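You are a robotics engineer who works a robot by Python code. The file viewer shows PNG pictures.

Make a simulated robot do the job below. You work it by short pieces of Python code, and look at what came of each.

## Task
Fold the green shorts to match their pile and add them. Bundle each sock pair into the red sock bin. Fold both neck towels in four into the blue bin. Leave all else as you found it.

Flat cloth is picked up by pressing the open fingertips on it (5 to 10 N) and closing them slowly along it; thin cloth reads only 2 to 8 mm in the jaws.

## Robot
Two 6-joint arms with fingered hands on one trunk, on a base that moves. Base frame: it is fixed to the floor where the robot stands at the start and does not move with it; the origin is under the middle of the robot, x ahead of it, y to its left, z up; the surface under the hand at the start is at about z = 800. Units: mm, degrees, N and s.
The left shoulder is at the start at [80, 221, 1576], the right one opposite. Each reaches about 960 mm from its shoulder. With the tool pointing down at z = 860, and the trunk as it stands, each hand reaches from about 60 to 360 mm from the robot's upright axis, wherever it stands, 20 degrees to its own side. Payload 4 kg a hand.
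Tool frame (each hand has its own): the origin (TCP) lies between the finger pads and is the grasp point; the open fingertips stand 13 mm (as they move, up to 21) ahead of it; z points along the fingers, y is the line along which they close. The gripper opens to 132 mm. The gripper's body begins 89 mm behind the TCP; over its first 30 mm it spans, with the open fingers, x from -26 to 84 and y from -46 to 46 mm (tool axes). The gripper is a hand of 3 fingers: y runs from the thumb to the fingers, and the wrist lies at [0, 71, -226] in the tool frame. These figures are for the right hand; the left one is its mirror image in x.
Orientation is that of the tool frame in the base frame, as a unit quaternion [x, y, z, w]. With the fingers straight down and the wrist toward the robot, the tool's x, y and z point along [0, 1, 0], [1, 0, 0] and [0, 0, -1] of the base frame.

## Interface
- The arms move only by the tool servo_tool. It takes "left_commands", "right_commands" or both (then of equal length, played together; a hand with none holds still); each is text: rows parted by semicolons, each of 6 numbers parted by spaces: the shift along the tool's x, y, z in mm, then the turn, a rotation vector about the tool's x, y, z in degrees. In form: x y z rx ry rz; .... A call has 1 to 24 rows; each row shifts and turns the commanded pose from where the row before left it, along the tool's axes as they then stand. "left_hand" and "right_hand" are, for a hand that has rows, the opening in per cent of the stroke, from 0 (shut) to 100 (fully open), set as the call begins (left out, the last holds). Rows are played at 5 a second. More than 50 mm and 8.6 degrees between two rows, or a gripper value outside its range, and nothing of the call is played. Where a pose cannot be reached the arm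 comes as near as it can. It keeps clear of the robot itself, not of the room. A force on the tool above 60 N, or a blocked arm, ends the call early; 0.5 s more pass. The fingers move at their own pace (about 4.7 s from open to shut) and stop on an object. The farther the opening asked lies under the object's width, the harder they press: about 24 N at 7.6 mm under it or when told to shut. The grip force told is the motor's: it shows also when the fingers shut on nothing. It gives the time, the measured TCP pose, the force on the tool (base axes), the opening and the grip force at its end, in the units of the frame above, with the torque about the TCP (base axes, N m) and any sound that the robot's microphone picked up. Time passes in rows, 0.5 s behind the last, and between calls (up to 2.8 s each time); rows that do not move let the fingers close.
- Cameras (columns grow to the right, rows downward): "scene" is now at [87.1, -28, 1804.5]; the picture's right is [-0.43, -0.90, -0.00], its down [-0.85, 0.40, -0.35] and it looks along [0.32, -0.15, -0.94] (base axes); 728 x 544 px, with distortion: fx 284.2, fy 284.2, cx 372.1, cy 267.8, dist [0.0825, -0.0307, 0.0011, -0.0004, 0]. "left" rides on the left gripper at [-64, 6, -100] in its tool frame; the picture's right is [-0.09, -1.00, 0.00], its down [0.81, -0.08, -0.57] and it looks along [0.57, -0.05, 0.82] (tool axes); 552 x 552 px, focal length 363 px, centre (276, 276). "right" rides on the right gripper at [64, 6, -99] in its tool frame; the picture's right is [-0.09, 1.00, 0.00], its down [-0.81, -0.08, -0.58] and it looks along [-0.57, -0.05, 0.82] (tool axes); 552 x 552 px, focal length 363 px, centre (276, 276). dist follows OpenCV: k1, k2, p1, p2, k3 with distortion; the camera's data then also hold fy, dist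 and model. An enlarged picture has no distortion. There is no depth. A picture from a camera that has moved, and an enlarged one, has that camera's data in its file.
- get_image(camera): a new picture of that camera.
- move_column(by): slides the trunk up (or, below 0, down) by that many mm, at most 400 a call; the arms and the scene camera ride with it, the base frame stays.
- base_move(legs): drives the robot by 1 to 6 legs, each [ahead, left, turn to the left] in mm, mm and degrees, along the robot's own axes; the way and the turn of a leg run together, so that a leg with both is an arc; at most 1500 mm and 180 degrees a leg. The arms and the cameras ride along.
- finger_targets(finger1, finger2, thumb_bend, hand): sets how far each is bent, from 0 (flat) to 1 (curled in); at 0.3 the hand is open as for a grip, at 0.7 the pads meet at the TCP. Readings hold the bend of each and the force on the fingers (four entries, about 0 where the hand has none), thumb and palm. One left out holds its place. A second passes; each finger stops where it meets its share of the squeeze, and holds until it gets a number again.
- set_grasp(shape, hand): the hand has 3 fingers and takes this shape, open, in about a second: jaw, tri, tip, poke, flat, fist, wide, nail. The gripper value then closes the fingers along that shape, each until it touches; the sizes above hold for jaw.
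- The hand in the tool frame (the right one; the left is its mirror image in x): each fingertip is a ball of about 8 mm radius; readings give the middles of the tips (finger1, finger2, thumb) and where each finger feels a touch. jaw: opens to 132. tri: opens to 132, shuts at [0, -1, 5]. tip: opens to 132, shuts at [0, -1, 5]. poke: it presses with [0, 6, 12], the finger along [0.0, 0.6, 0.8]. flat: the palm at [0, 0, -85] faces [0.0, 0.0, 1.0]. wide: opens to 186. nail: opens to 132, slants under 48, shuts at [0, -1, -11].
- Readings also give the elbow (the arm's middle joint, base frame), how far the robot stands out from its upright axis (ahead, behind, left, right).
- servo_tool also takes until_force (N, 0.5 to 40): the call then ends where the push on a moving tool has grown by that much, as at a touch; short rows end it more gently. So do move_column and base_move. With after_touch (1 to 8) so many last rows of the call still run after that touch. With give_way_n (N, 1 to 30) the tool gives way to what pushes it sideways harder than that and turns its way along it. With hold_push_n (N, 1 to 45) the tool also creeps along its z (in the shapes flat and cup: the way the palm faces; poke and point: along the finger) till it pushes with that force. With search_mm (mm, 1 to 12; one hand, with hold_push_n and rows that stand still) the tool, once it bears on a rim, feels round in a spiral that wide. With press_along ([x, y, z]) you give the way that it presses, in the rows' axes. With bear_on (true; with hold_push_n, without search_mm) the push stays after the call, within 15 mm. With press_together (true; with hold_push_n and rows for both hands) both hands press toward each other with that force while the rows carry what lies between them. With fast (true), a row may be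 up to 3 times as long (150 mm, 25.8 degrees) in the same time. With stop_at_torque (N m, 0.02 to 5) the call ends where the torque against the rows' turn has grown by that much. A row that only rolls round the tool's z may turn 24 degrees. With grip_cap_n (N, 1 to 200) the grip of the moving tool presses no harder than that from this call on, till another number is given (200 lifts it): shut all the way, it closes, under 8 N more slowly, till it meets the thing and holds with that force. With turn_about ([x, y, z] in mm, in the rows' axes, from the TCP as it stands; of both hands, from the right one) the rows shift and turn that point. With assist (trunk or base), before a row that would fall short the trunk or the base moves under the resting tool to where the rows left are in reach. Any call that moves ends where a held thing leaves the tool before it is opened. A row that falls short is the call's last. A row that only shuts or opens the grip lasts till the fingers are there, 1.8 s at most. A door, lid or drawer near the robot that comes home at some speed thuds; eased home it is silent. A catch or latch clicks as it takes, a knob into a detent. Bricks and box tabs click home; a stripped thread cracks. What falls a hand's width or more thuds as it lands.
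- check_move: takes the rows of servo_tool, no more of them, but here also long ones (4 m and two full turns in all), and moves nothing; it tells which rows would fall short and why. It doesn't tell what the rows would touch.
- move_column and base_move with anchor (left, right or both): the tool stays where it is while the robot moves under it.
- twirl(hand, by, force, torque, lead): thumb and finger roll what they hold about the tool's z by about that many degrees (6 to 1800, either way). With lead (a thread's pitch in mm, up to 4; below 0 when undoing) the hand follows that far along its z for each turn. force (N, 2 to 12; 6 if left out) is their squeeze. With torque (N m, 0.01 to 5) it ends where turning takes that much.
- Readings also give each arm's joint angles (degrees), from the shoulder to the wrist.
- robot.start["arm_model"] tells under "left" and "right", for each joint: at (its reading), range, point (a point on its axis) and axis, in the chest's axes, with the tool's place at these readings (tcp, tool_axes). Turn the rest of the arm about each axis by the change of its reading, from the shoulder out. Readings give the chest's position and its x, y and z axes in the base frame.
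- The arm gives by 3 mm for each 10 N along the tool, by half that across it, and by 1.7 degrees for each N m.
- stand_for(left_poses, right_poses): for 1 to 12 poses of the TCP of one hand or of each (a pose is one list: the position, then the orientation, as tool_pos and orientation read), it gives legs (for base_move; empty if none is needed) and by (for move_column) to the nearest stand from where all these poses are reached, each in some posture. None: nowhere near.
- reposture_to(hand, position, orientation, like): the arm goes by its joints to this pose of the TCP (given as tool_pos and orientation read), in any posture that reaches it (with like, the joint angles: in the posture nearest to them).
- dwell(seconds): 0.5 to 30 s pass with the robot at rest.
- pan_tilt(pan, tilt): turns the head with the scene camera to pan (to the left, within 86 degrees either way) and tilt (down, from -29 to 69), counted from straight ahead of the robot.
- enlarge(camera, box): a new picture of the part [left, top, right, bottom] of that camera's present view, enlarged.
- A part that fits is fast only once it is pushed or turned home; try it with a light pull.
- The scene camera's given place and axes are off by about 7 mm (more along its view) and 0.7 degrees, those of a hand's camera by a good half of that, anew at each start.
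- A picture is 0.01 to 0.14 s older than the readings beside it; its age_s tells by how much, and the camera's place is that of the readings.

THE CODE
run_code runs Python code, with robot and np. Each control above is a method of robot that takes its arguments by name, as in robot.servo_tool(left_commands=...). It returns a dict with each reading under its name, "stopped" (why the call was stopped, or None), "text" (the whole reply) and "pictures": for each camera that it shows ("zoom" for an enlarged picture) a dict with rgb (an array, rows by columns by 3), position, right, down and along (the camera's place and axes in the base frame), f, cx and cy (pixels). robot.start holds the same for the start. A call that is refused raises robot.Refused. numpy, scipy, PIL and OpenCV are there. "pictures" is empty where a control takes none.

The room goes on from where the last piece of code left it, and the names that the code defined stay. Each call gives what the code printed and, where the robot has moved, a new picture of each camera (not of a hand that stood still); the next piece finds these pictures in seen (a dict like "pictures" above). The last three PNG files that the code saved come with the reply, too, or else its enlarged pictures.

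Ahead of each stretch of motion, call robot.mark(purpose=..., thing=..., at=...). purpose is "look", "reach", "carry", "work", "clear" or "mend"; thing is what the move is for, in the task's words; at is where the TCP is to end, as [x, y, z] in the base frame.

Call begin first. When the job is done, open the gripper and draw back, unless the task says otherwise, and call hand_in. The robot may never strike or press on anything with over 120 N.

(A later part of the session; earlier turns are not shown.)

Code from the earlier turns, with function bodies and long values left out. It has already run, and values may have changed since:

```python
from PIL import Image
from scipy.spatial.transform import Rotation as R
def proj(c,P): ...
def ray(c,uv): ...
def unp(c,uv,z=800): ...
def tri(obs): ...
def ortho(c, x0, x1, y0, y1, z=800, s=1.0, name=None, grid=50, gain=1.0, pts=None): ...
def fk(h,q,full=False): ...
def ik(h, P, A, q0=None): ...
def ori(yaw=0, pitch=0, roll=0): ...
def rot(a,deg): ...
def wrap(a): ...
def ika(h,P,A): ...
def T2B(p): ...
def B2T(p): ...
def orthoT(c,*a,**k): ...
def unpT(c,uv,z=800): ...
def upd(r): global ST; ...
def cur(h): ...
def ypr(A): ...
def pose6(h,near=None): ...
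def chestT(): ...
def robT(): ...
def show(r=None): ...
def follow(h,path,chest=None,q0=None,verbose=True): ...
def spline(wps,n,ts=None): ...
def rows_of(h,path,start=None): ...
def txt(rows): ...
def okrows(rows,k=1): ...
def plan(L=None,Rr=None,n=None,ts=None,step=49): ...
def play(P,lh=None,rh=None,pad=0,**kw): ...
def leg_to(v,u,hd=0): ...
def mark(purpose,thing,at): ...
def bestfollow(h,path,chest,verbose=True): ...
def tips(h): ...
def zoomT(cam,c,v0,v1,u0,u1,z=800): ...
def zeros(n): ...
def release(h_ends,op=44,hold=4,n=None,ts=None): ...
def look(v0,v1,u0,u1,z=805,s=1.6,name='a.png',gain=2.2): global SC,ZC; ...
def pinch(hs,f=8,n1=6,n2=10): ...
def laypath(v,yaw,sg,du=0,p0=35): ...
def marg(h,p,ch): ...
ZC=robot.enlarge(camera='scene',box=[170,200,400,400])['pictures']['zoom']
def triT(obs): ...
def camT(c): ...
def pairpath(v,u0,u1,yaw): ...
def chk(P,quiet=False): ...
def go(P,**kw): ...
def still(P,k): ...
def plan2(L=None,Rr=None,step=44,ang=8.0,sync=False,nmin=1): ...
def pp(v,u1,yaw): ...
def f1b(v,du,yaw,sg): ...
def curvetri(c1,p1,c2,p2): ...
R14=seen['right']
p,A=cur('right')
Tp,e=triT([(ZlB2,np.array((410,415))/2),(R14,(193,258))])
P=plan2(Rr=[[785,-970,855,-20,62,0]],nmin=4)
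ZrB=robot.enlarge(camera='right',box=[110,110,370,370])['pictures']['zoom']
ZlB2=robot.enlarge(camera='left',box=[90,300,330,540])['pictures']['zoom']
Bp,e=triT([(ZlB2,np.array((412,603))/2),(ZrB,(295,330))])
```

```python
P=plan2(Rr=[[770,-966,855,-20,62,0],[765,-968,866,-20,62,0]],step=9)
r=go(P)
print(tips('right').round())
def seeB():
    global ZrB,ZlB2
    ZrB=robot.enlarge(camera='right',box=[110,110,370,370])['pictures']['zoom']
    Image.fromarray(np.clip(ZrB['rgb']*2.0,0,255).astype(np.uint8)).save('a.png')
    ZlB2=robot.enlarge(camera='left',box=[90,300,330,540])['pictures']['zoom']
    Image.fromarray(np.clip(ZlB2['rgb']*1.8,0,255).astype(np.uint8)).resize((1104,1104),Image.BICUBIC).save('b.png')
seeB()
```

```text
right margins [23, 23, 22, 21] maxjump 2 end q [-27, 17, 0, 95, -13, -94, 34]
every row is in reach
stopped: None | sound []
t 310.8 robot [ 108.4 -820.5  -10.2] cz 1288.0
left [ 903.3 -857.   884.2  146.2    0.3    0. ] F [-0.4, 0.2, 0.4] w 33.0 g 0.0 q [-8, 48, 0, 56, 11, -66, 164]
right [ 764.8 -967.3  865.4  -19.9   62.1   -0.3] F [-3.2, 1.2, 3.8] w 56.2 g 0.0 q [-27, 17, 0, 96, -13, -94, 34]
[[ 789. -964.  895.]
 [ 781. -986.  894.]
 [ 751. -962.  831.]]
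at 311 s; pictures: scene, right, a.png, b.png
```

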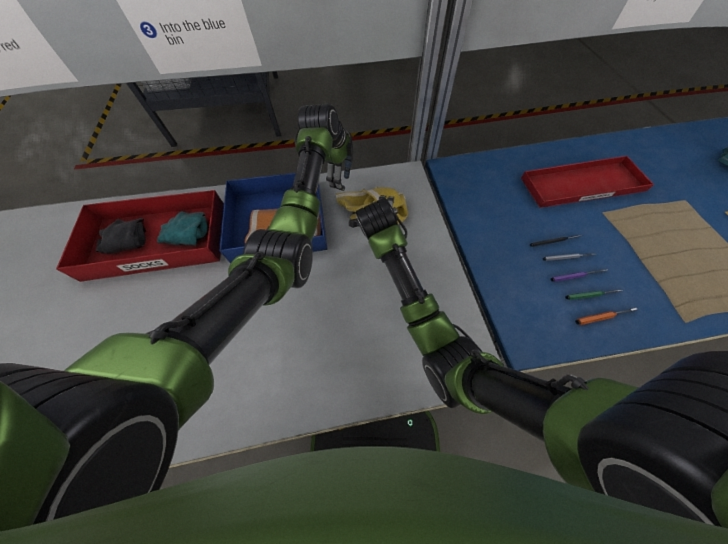

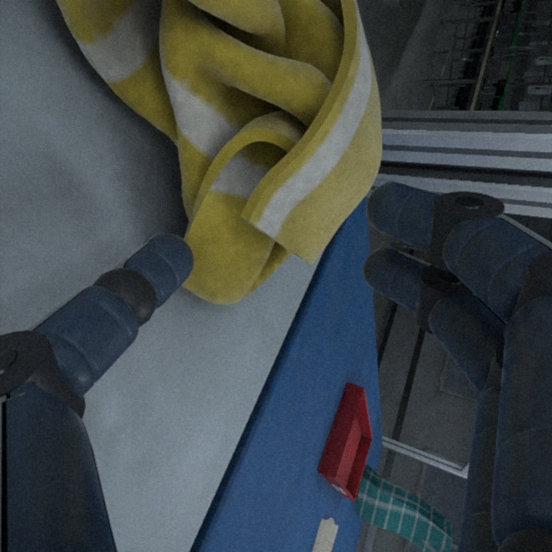

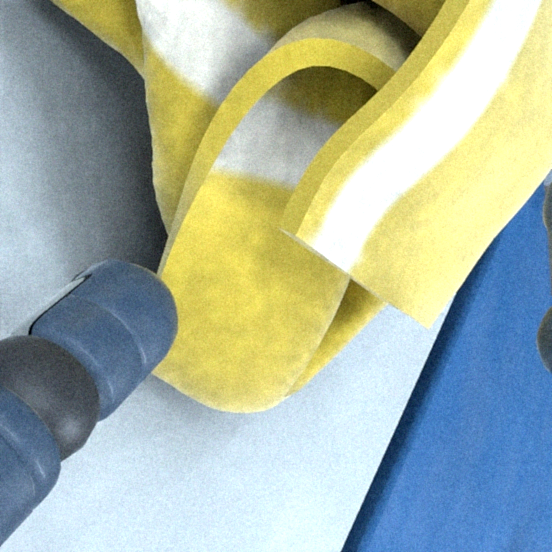

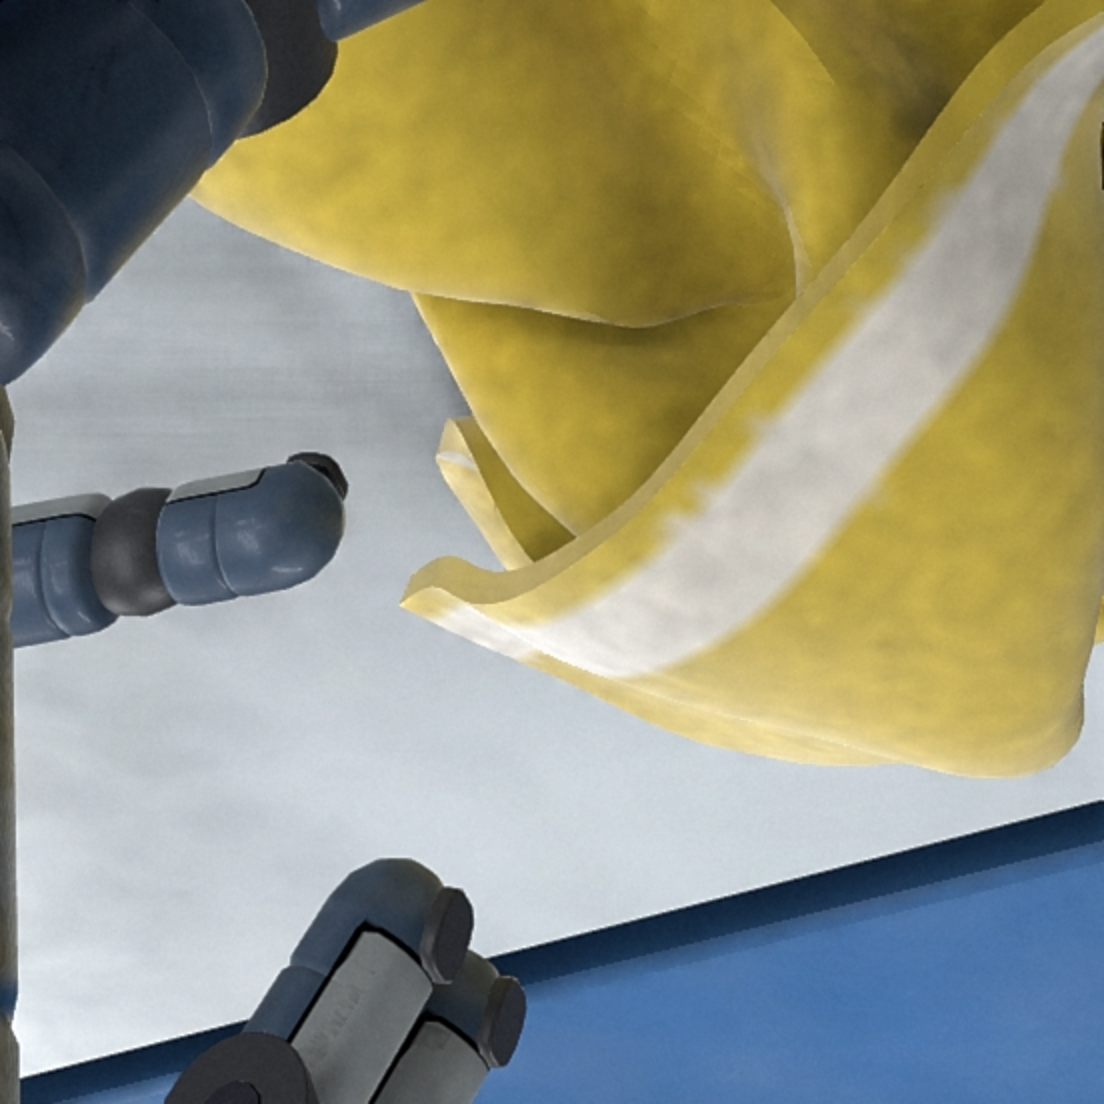

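```python
mark("reach","yellow neck towel, raised corner",[795,-971,858])
P=plan2(Rr=[[785,-971,868,-20,62,0],[806,-975,870,-20,62,0]],step=10)
r=play(P); print(tips('right').round())
P=plan2(Rr=[[796,-972,858,-20,62,0]],nmin=10)
r=play(P,rh=0,pad=3); show(r); print(tips('right').round())
seeB()
```

```text
[[ 830. -972.  900.]
 [ 822. -994.  899.]
 [ 793. -970.  836.]]
stopped: None | sound []
t 315.3 robot [ 108.4 -820.5  -10.2] cz 1288.0
left [ 903.3 -857.   884.2  146.2    0.3    0. ] F [-0.6, 0.3, 0.4] w 33.0 g 0.1 q [-8, 48, 0, 56, 11, -66, 164]
right [ 796.  -972.5  858.7  -20.3   62.     0.4] F [-3.1, 0.8, 4.4] w 0.0 g 23.3 q [-26, 21, 0, 89, -12, -91, 33]
[[ 808. -964.  861.]
 [ 800. -987.  861.]
 [ 797. -972.  849.]]
at 316 s; pictures: scene, right, a.png, b.png
```

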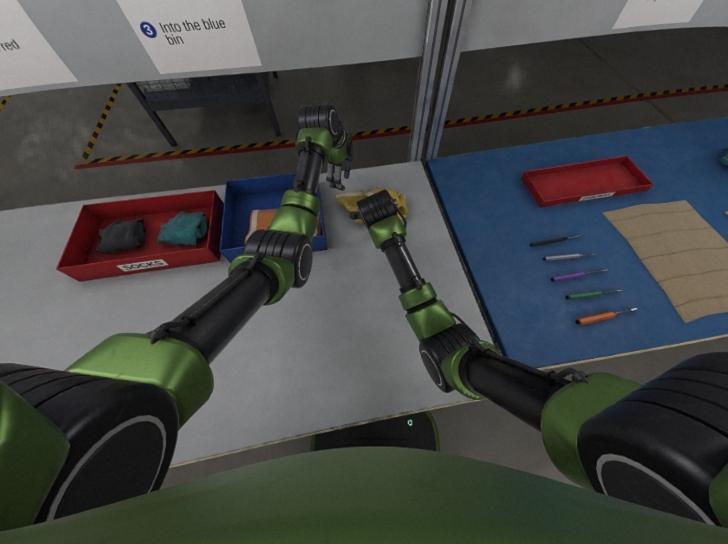

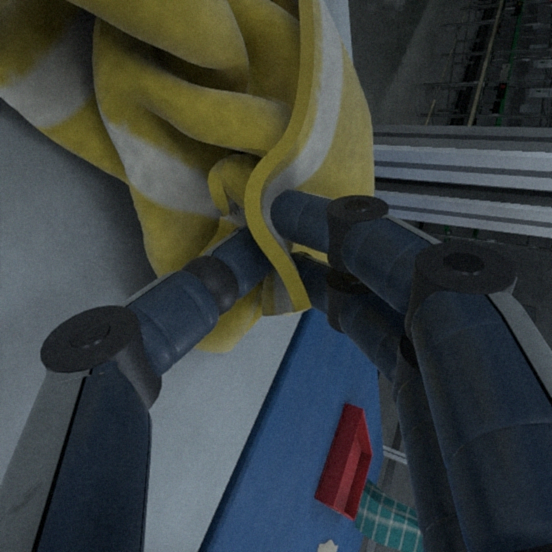

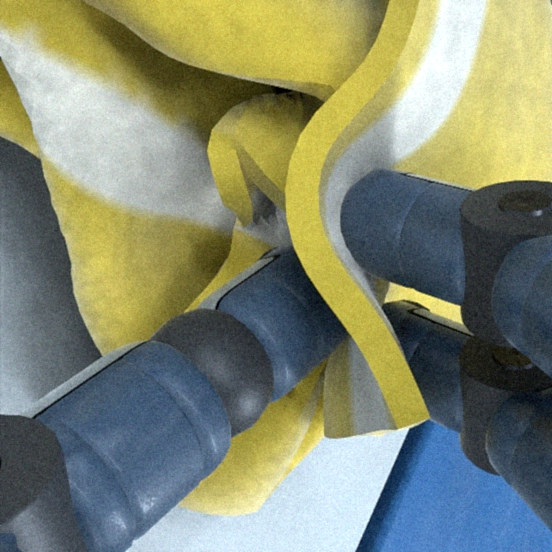

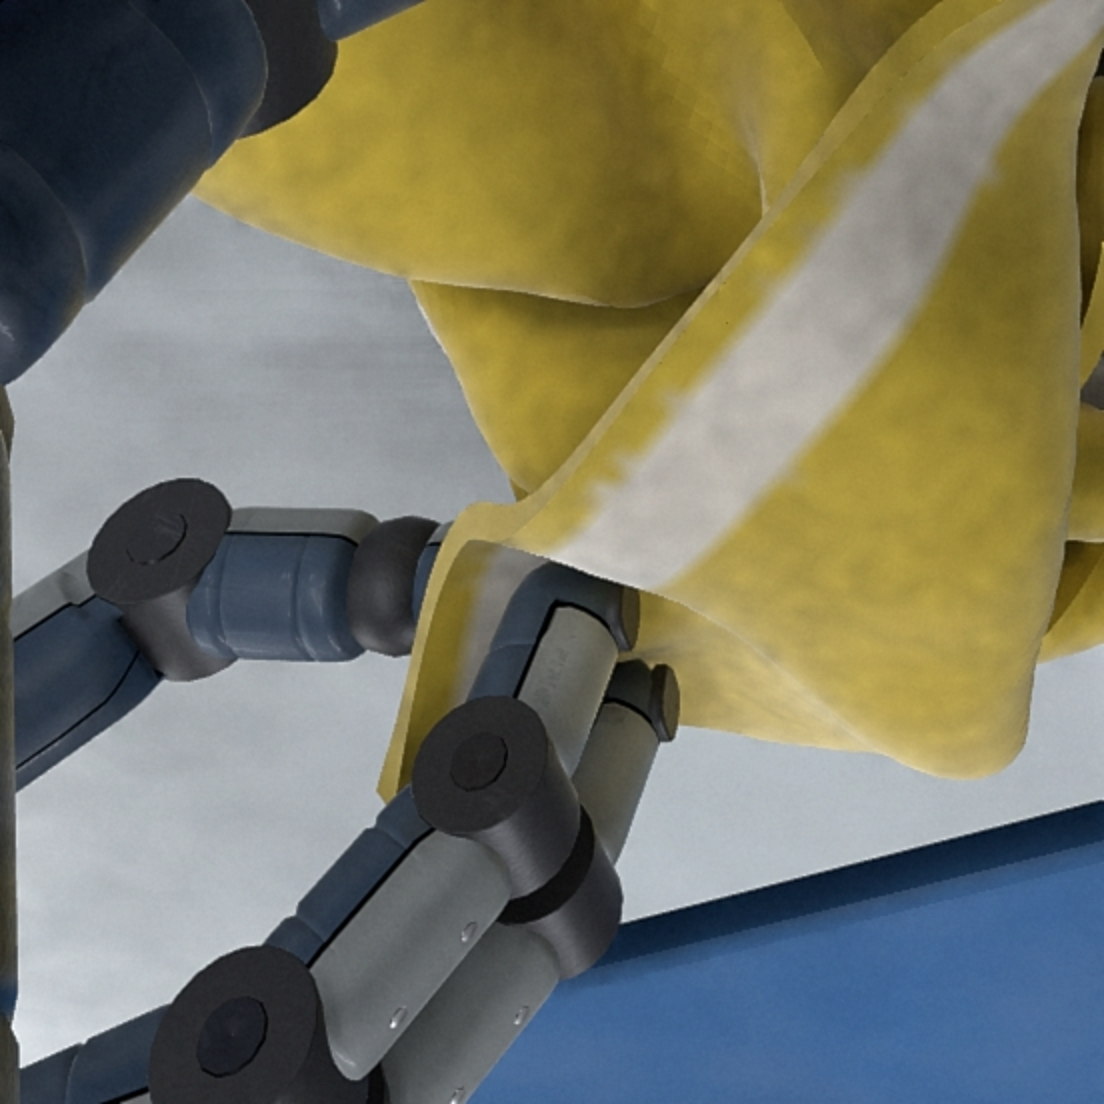

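```python
print(pose6('left'), pose6('right'), robT(), chestT())
```

```text
[ 903.27191722 -856.98332163  884.2         146.20168453    0.25593774    0.01168569] [ 796.02054298 -972.47541108  858.7         -20.28165394   61.95712515    0.3515446 ] [ 108.38650311 -820.54833248  -10.2       ] (array([ 116.79537556, -818.6142011 , 1288.        ]), array([[ 0.98428282,  0.17646096,  0.00338092],
       [-0.17646096,  0.98428282, -0.00031525],
       [-0.0034    , -0.0003    ,  1.        ]]))
at 316 s; pictures: none, as the robot has not moved
```

```python
cl=robot.get_image(camera='left')['pictures']['left']
from PIL import Image
Image.fromarray(cl['rgb']).resize((1104,1104)).save('l.png')
orthoT(cl,820,1000,-960,-760,z=812,s=4,name='a.png',gain=1.5)
look(700,1030,-1150,-740,z=812,s=2.5,name='b.png')
print(tips('left'))
```

```text
[[ 888.98885319 -832.62197625  879.61099869]
 [ 876.13529344 -853.98165926  879.71071576]
 [ 924.78068713 -870.66023313  880.08601062]]
at 316 s; pictures: l.png, a.png, b.png
```

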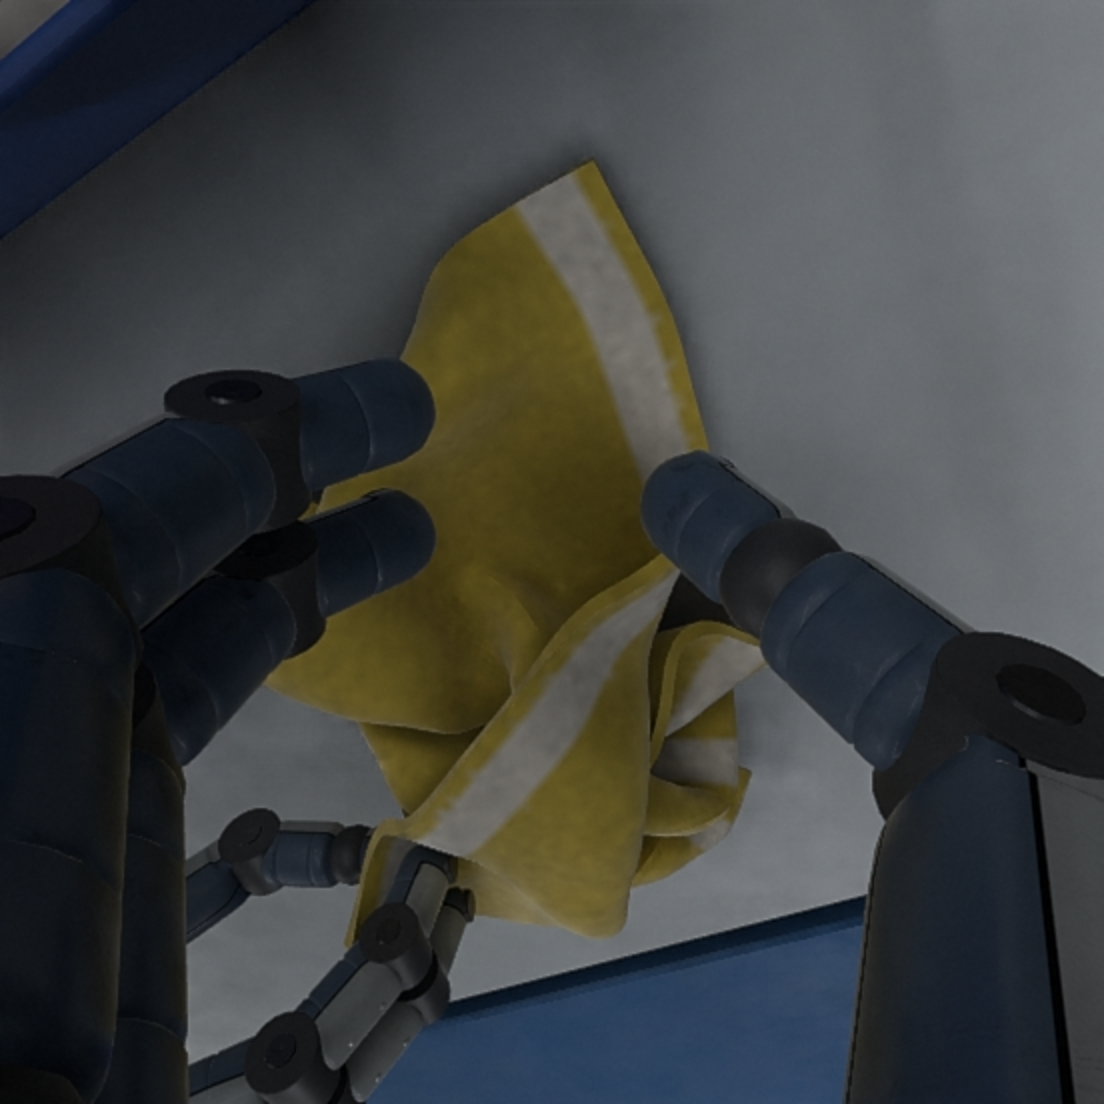

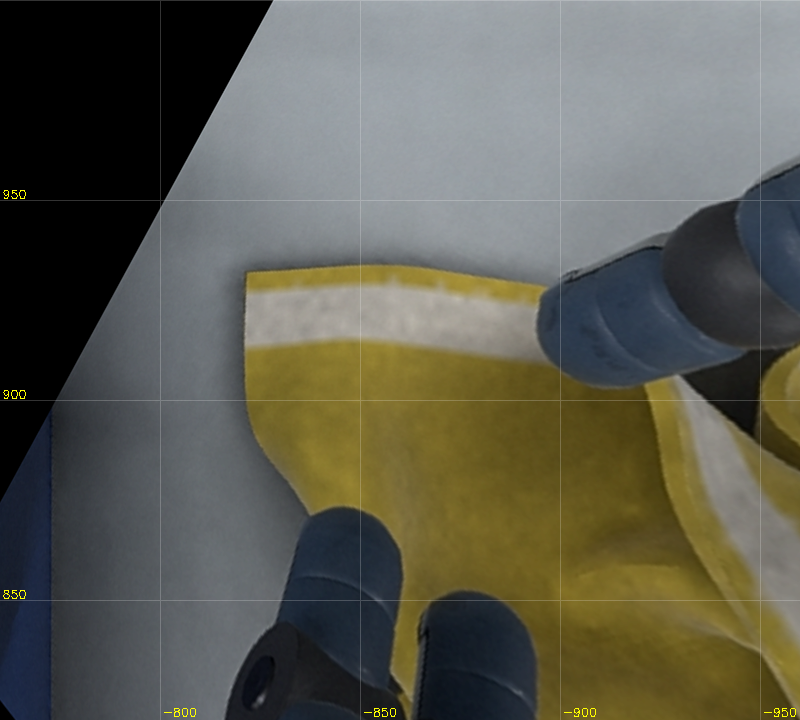

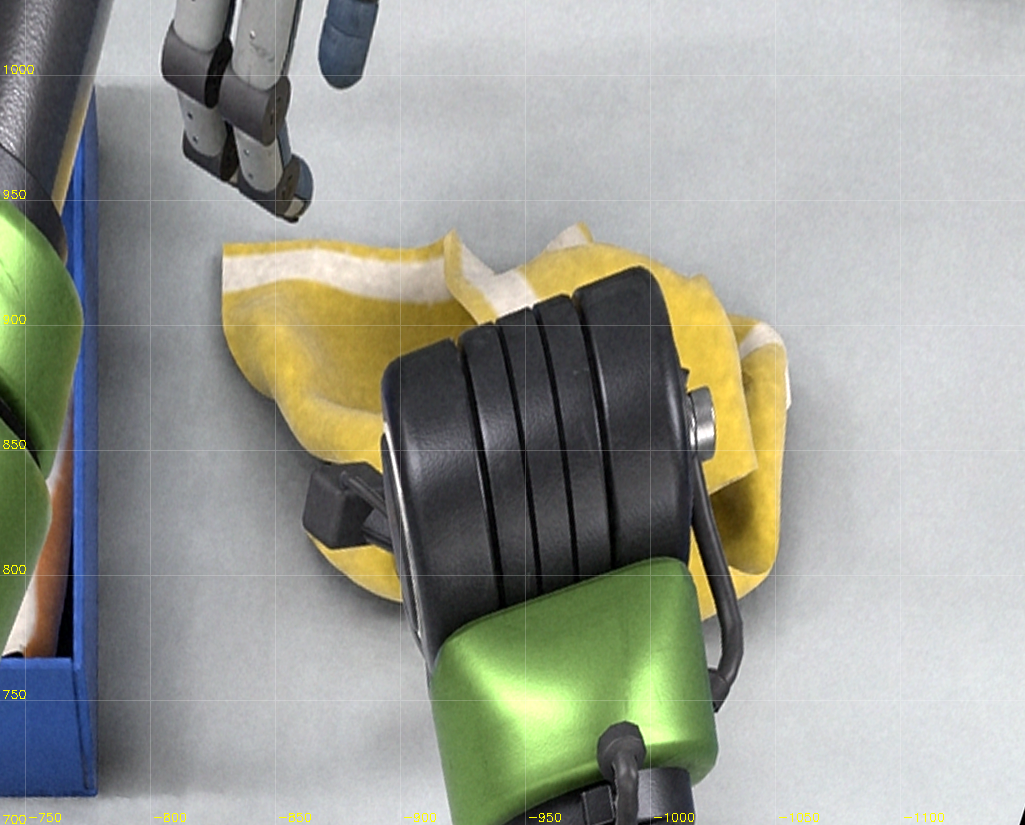

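```python
print(triT([(cl,(594/2,160/2)),(ZC,tuple(proj(ZC,T2B(np.array([933,-829,812.])))))]) if False else '')
mark('reach','yellow neck towel corner',[906,-856,820])
P=plan2(L=[[906,-856,826,146,0,0]],step=25)
r=go(P)
r=pinch(['left'],f=7)
print(pose6('left'),tips('left'))
```

```text
left margins [9, 10, 11] maxjump 4 end q [-8, 48, 0, 45, 12, -55, 161]
every row is in reach
stopped: None | sound []
t 317.0 robot [ 108.4 -820.5  -10.2] cz 1288.0
left [ 906.7 -856.6  825.9  146.2   -0.    -0.1] F [-0.2, 0.1, 0.8] w 33.0 g 0.1 q [-8, 48, 0, 47, 12, -56, 161]
right [ 796.  -972.5  858.8  -20.3   62.     0.4] F [-3.0, 0.7, 4.3] w 0.0 g 24.2 q [-26, 21, 0, 89, -12, -91, 33]
stopped: None | sound []
t 318.6 robot [ 108.4 -820.5  -10.2] cz 1288.1
left [ 906.7 -856.3  816.9  146.1   -0.    -0.1] F [-0.7, 0.2, 5.0] w 33.2 g 0.1 q [-8, 48, 0, 45, 12, -54, 161]
right [ 795.6 -972.5  858.9  -20.3   62.     0.4] F [-3.1, 0.7, 4.4] w 0.0 g 24.1 q [-26, 21, 0, 89, -12, -91, 33]
stopped: None | sound []
t 322.6 robot [ 108.4 -820.5  -10.2] cz 1288.0
left [ 907.8 -856.8  816.5  145.6   -0.3   -0.1] F [0.0, 0.1, 6.9] w 0.0 g 23.7 q [-8, 48, 0, 45, 13, -54, 160]
right [ 795.8 -972.5  858.8  -20.3   62.     0.4] F [-3.4, 0.5, 4.1] w 0.0 g 23.9 q [-26, 21, 0, 89, -12, -91, 33]
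[ 907.79696137 -856.82848162  816.5         145.58469233   -0.30187632   -0.11804696] [[ 915.71379639 -848.30561838  813.83269321]
 [ 894.69262409 -862.02155516  811.83434554]
 [ 912.34545684 -860.66275038  812.82990844]]
at 323 s; pictures: scene, left
```

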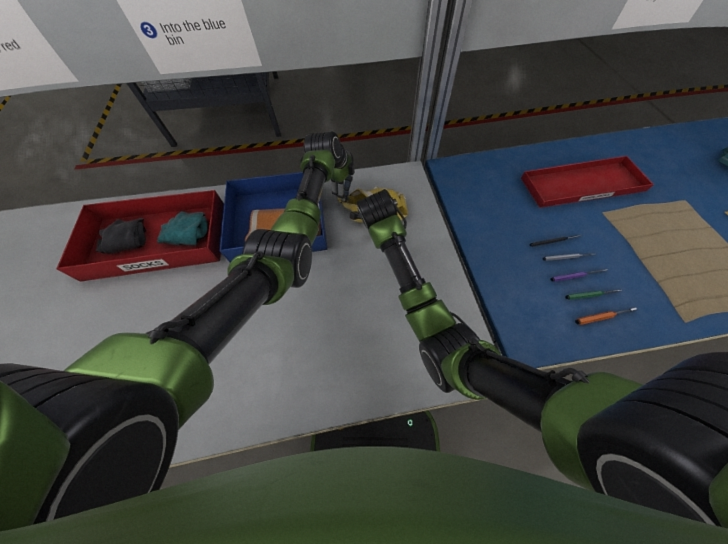

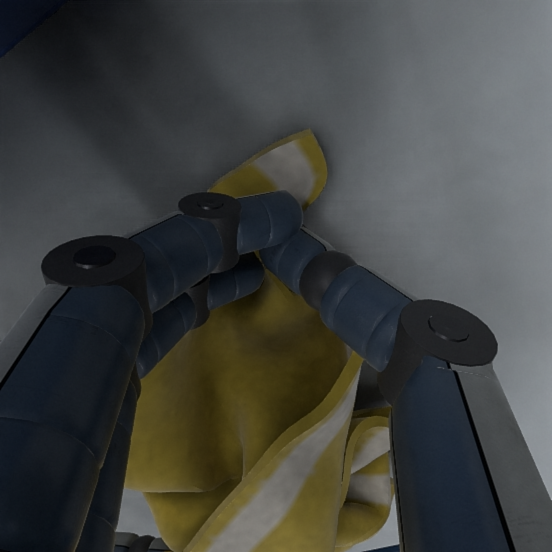

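```python
print(r['text'][:2500])
z=robot.enlarge(camera='left',box=[170,110,390,330])['pictures']['zoom']
Image.fromarray(np.clip(z['rgb'].astype(float)*2,0,255).astype(np.uint8)).resize((1000,1000)).save('l.png')
look(800,1000,-1000,-760,z=812,s=4,name='b.png')
cr=robot.get_image(camera='right')['pictures']['right']
Image.fromarray(np.clip(cr['rgb'].astype(float)*1.5,0,255).astype(np.uint8)).resize((1104,1104)).save('r.png')
```

```text
t: 322.6
left_tool_pos: [774.6, -978.9, 816.5]
left_orientation: [-0.401, 0.916, -0.002, 0.002]
left_wrist_force: [0.0, 0.1, 6.9]
left_mean force: [0.24, 0.33, 6.48]
left_ft_torque: [-0.03, 0.12, 0.01]
left_width: 0.0
left_grip_force: 23.7
left_shape: jaw
left_bend: [0.74, 0.7, 0.7]
left_finger forces: [0.0, 0.1, 0.1, 0.0, 0.1, 0.0]
left_fingertips: [[-11.5, -1.7, 2.7], [11.7, 7.9, 4.6], [0.6, -5.9, 3.7]]
left_joint angles: [-7.9, 48.0, 0.0, 44.7, 12.8, -54.1, 159.8]
left_elbow: [411.0, -777.0, 1066.0]
right_tool_pos: [647.1, -1077.2, 858.8]
right_orientation: [0.736, 0.439, 0.265, 0.441]
right_wrist_force: [-3.4, 0.5, 4.1]
right_mean force: [-3.23, 0.81, 4.09]
right_ft_torque: [0.18, 0.13, 0.15]
right_width: 0.0
right_grip_force: 23.9
right_shape: jaw
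right_bend: [0.71, 0.71, 0.7]
right_finger forces: [0.1, 0.0, 0.1, 0.0, 0.0, 0.1]
right_fingertips: [[12.3, 5.4, 6.0], [-12.1, 5.5, 6.4], [0.3, -8.5, 5.2]]
right_joint angles: [-25.6, 20.6, 0.0, 88.8, -12.5, -91.0, 33.1]
right_elbow: [164.9, -1040.0, 951.0]
left joints allow a turn about the tool's z of: [40.0, 0.0]
trunk travel left (down, up): [-540.0, 300.0]
robot x, y, heading: [-11.2, -827.6, -18.5]
stands out: [840.0, 290.0, 300.0, 320.0]
chest position: [-3.5, -826.7, 1288.0]
chest axes: [[0.9485, -0.3167, -0.0027], [0.3167, 0.9485, -0.0002], [0.0026, -0.0007, 1.0]]
head pan, tilt: [-0.1, 60.1]
at 323 s; pictures: l.png, b.png, r.png
```

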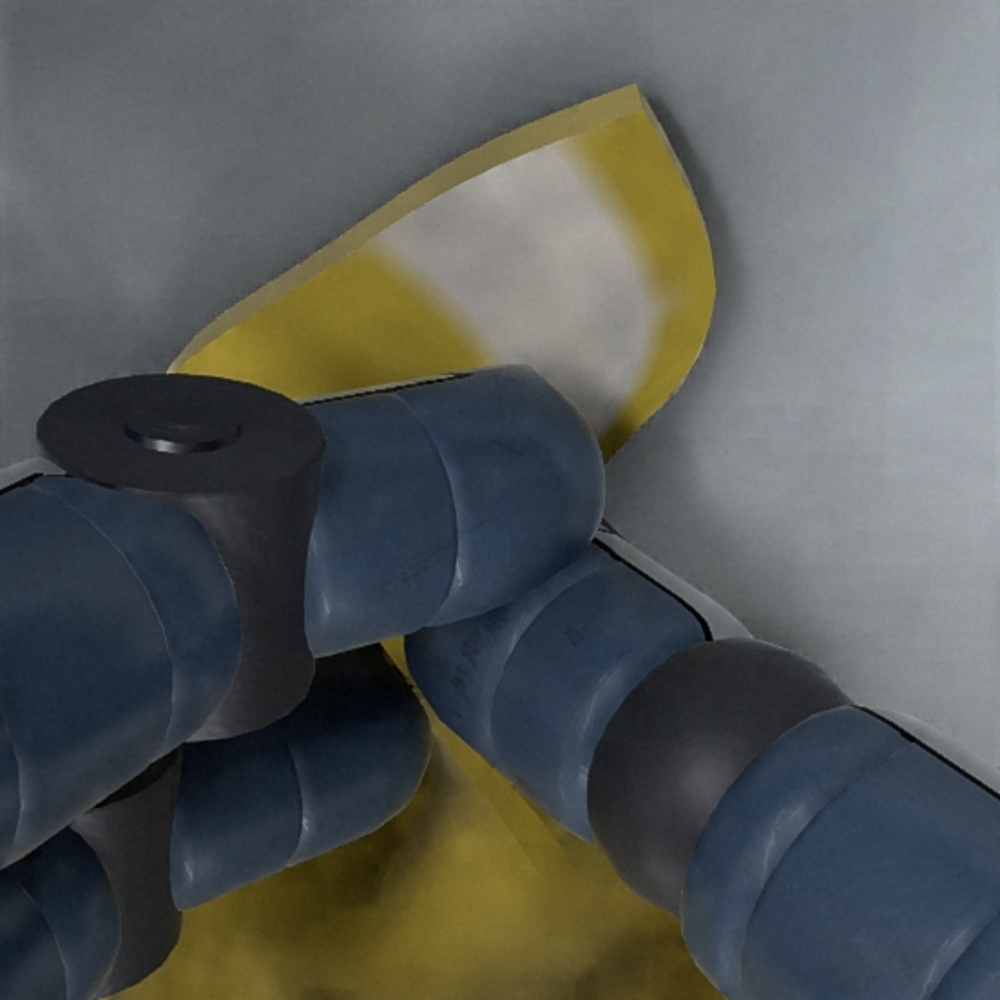

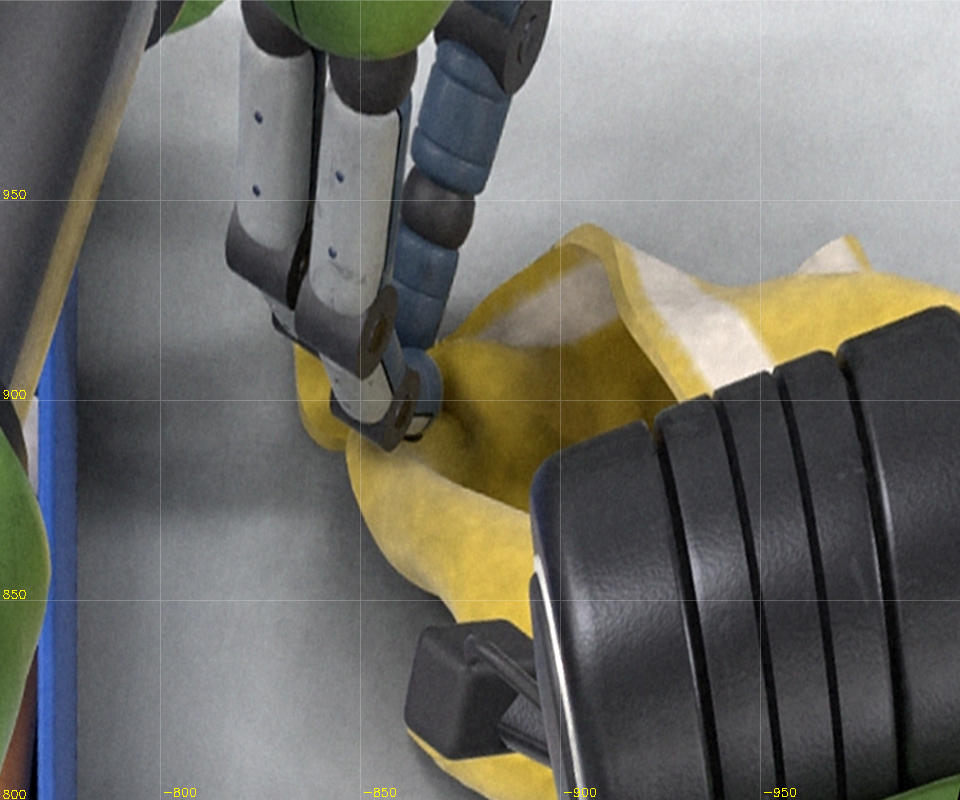

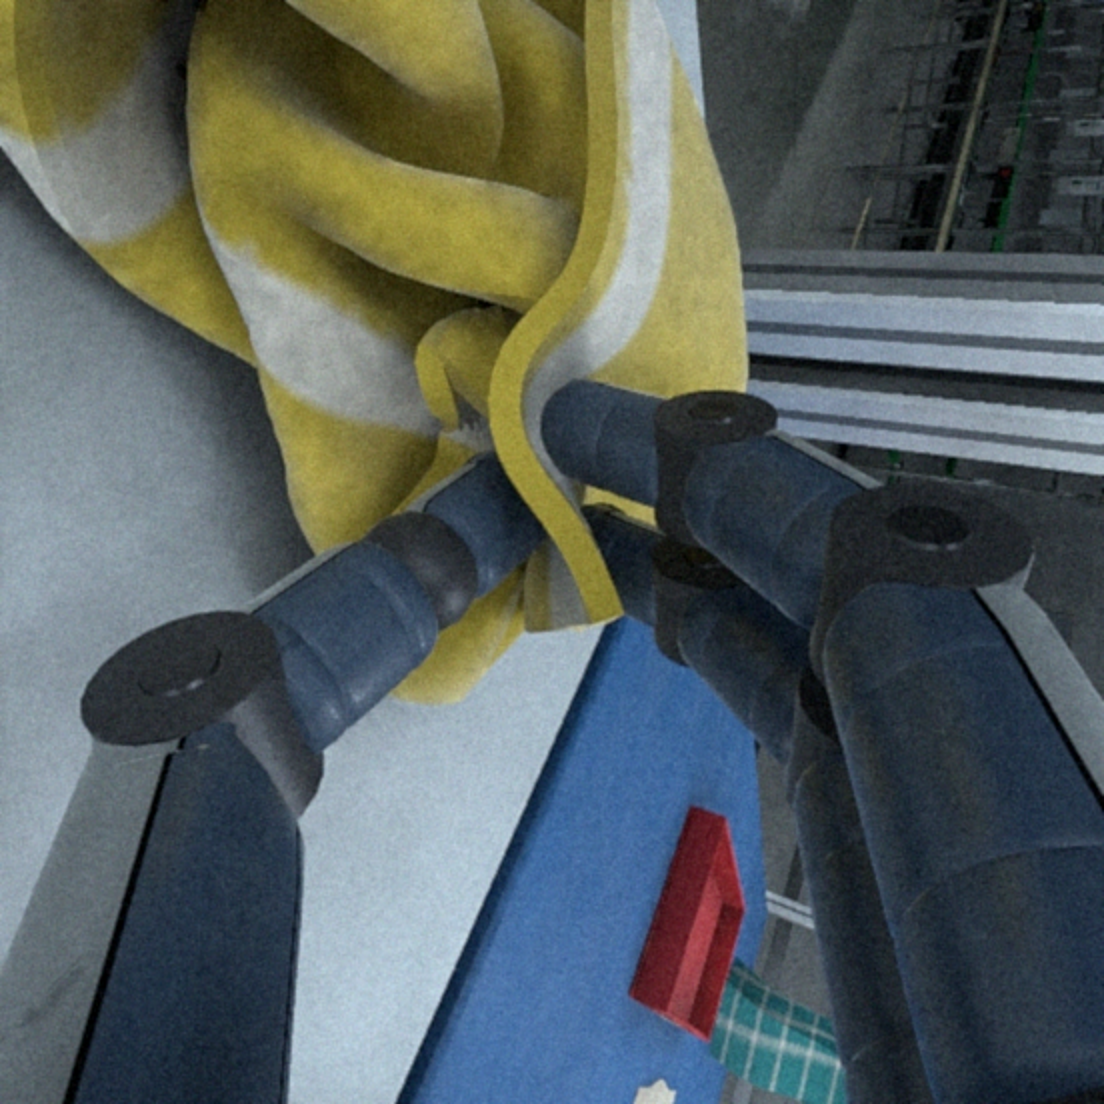

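```python
import itertools
def best(h,p,ch,oris):
    b=[(marg(h,list(p)+list(o),ch),o) for o in oris]
    b.sort(key=lambda x:-x[0]); return b[:2]
Lh=[(y,p,r) for y in (100,120,140) for p in (0,-20,-40,-60) for r in (0,-20,-40,-60)]
Rh=[(y,p,r) for y in (-40,-20,0) for p in (0,20,40,60) for r in (0,25,50,75)]
Le=[(y,p,r) for y in (120,135) for p in (0,) for r in (0,15)]
Re=[(y,p,r) for y,p,r in [(-90,-45,0),(-70,-40,15),(-45,-35,30),(-20,-25,40),(0,-20,45)]]
for rv in (-60,20,100):
  for cz in (1350,1450,1550):
    ch=[rv+8,-830,cz,-10]
    print(rv,cz,'L',best('left',[360,-860,1230],ch,Lh)[0],best('left',[720,-860,826],ch,Le)[0],'R',best('right',[360,-1095,1230],ch,Rh)[0],[marg('right',[720,-1095,835]+list(o),ch) for o in Re])
```

```text
-60 1350 L (9, (140, -20, -60)) (19, (135, 0, 0)) R (-5, (-40, 0, 75)) [-99, -99, -99, -99, -99]
-60 1450 L (18, (140, -60, -60)) (-99, (120, 0, 0)) R (-12, (-40, 60, 75)) [-99, -99, -99, -99, -99]
-60 1550 L (31, (140, -60, -60)) (-99, (120, 0, 0)) R (2, (-40, 60, 50)) [-99, -99, -99, -99, -99]
20 1350 L (7, (140, -20, -60)) (38, (120, 0, 0)) R (-6, (-40, 0, 75)) [-99, -99, -99, -99, -99]
20 1450 L (17, (140, -60, -60)) (29, (135, 0, 0)) R (-18, (-40, 0, 75)) [-99, -99, -99, -99, -99]
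20 1550 L (23, (140, -60, -60)) (-99, (120, 0, 0)) R (-5, (-40, 60, 50)) [-99, -99, -99, -99, -99]
100 1350 L (8, (140, -20, -60)) (32, (120, 0, 0)) R (-7, (-40, 0, 50)) [-99, -99, -99, -99, -99]
100 1450 L (10, (140, -60, -60)) (40, (120, 0, 0)) R (-24, (-40, 0, 75)) [-99, -99, -99, -99, -99]
100 1550 L (11, (140, -40, -60)) (24, (135, 0, 0)) R (-11, (-40, 60, 50)) [-99, -99, -99, -99, -99]
at 323 s; pictures: none, as the robot has not moved
```

```python
Lh=[(y,p,r) for y in (80,100,120,140) for p in (0,-20,-40,-60) for r in (0,-20,-40,-60)]
Rh=[(y,p,r) for y in (-20,0,20) for p in (40,55,70) for r in (0,20,40)]
Le=[(90,0,-60),(70,0,-60),(90,-15,-65),(90,0,-45),(110,-25,-55)]
Re=[(0,40,0),(0,45,30),(20,45,20),(30,50,0),(10,55,20)]
for rv in (-160,-80,0,108):
  for cz in (1400,1490,1576):
    ch=[rv+8,-820-(rv-108)*0.18*0,cz,-10]
    print(rv,cz,'L',best('left',[730,-860,1220],ch,Lh)[0],marg('left',[730,-860,1220,95,-10,-60],ch),[marg('left',[320,-860,850]+list(o),ch) for o in Le],'R',best('right',[730,-1095,1220],ch,Rh)[0],[marg('right',[320,-1095,840]+list(o),ch) for o in Re])
```

```text
-160 1400 L (63, (100, -20, -60)) 60 [42, 41, -9, 36, 41] R (29, (-20, 70, 40)) [12, 10, 8, 22, 21]
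-160 1490 L (57, (100, -20, -60)) 56 [3, 48, -14, 50, 38] R (37, (-20, 70, 20)) [27, 24, 23, 37, 35]
-160 1576 L (46, (100, -20, -60)) 46 [-5, 43, -15, 53, 19] R (26, (-20, 70, 20)) [43, 38, 38, 49, 42]
-80 1400 L (56, (100, -60, -20)) 47 [4, 34, 36, 30, 41] R (15, (-20, 70, 20)) [14, 7, 7, 23, 20]
-80 1490 L (60, (80, -40, -60)) 52 [16, 39, 26, 31, 44] R (25, (-20, 70, 20)) [29, 22, 21, 37, 34]
-80 1576 L (64, (100, -40, -60)) 61 [38, 36, 12, -2, 36] R (37, (-20, 70, 20)) [43, 36, 36, 52, 48]
0 1400 L (47, (80, -60, -40)) 31 [3, 23, 24, 3, 22] R (6, (-20, 70, 40)) [18, 6, 6, 24, 18]
0 1490 L (53, (80, -60, -40)) 36 [22, 33, 24, -2, 22] R (17, (-20, 70, 20)) [32, 20, 21, 39, 32]
0 1576 L (61, (120, -60, 0)) 45 [27, 3, 24, 25, 22] R (29, (-20, 70, 20)) [42, 34, 35, 44, 45]
108 1400 L (38, (80, -60, -20)) 13 [-3, -4, -3, 5, -4] R (-3, (-20, 70, 40)) [13, 4, 7, 18, 14]
108 1490 L (41, (140, -60, -60)) 19 [2, 7, 9, 5, 5] R (9, (-20, 70, 20)) [22, 18, 21, 28, 27]
108 1576 L (52, (140, -60, -60)) 28 [16, 19, 25, 9, 21] R (23, (-20, 70, 20)) [29, 31, 35, 35, 40]
at 323 s; pictures: none, as the robot has not moved
```

```python
def pq(p):
    Rb=np.stack([T2B(e)-T2B(np.zeros(3)) for e in np.eye(3)],1)
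    return [float(x) for x in T2B(np.array(p[:3],float))]+[float(x) for x in R.from_matrix(Rb@ori(*p[3:6])).as_quat()]
print(np.round(pq(pose6('left')),3))
for Le_,Re_ in [([320,-860,850,70,0,-60],[320,-1095,845,30,50,0]),([320,-860,850,80,-10,-60],[320,-1095,845,20,45,0])]:
    s=robot.stand_for(left_poses=[pq(Le_)],right_poses=[pq(Re_)]); print(s['text'])
P=plan2(L=[[907,-858,870,143,0,-3],[900,-860,980,120,-15,-28],[890,-862,1065,100,-20,-50]],
        Rr=[[800,-978,905,-20,63,2],[845,-1030,995,-20,67,12],[885,-1072,1065,-20,70,20]],sync=True)
chk(P)
```

```text
[ 774.6   -978.9    816.5     -0.401    0.916   -0.002    0.002]
legs: [[-75.0, -75.0, 0.0]]
by: 0.0
legs: [[0.0, 0.0, 15.0]]
by: 100.0
left margins [12, 15, 21, 26, 32, 38, 45, 48, 44] maxjump 9 end q [-9, 29, 0, 102, 27, -59, 112]
right margins [20, 18, 17, 17, 17, 16, 16, 16, 16] maxjump 4 end q [-6, 37, 0, 93, 7, -99, 2]
every row is in reach
at 323 s; pictures: scene
```

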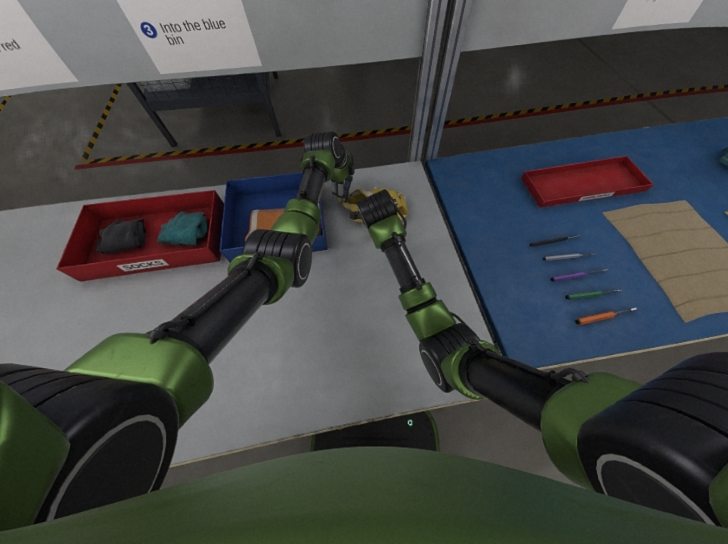

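```python
mark('work','yellow neck towel: lift by two corners to spread it',[890,-862,1065])
P=plan2(L=[[907,-858,870,143,0,-3],[900,-860,980,120,-15,-28],[890,-862,1065,100,-20,-50]],
        Rr=[[800,-978,905,-20,63,2],[845,-1030,995,-20,67,12],[885,-1072,1065,-20,70,20]],sync=True,nmin=11)
r=go(P)
```

```text
left margins [12, 14, 18, 22, 27, 31, 37, 42, 48, 47, 44] maxjump 8 end q [-9, 29, 0, 102, 27, -59, 112]
right margins [21, 18, 17, 17, 17, 17, 17, 16, 16, 16, 16] maxjump 3 end q [-6, 37, 0, 93, 7, -99, 2]
every row is in reach
stopped: None | sound []
t 325.4 robot [ 108.4 -820.5  -10.2] cz 1288.0
left [ 889.  -861.5 1061.7  100.4  -20.2  -49.9] F [2.9, 0.2, -1.6] w 0.0 g 23.8 q [-9, 28, 0, 104, 26, -60, 112]
right [  884.7 -1071.5  1064.3   -20.     70.     20.2] F [-3.5, 2.0, 4.5] w 0.0 g 24.5 q [-6, 37, 0, 94, 7, -100, 2]
at 325 s; pictures: scene, right, left
```

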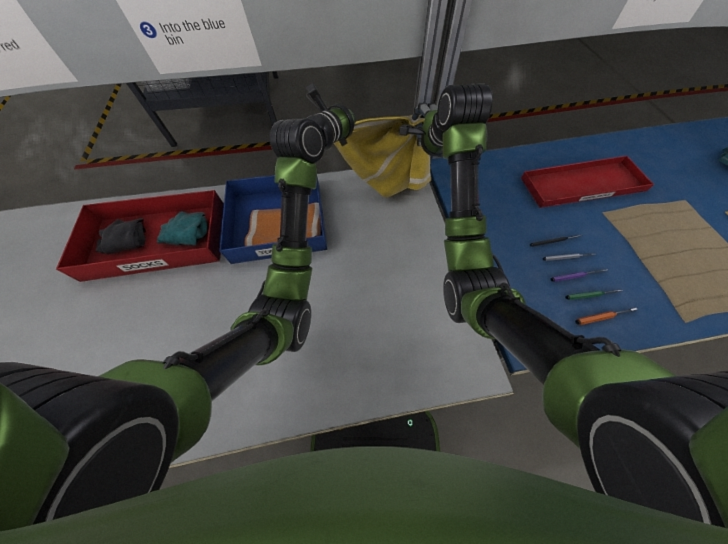

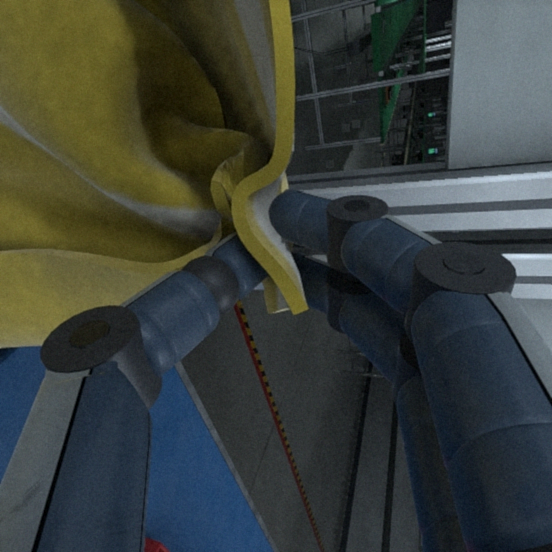

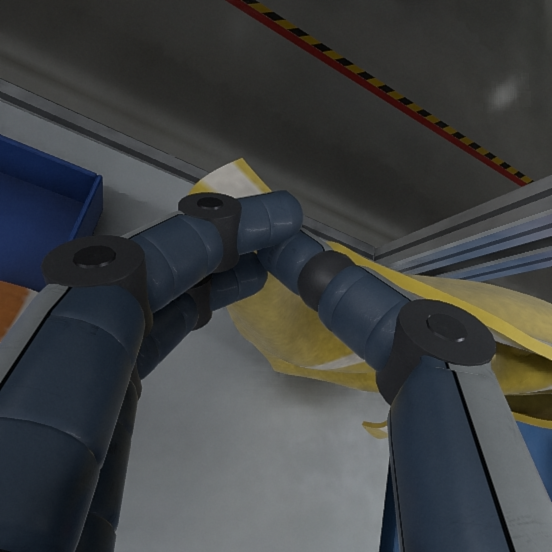

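```python
z=robot.enlarge(camera='scene',box=[320,90,460,220])['pictures']['zoom']
Image.fromarray(np.clip(z['rgb'].astype(float)*1.6,0,255).astype(np.uint8)).resize((1120,1040)).save('a.png')
z=robot.enlarge(camera='right',box=[140,100,360,320])['pictures']['zoom']
Image.fromarray(np.clip(z['rgb'].astype(float)*2,0,255).astype(np.uint8)).resize((1000,1000)).save('r.png')
z=robot.enlarge(camera='left',box=[150,120,552,500])['pictures']['zoom']
Image.fromarray(np.clip(z['rgb'].astype(float)*1.6,0,255).astype(np.uint8)).resize((1000,950)).save('l.png')
```

```text
at 330 s; pictures: a.png, r.png, l.png
```

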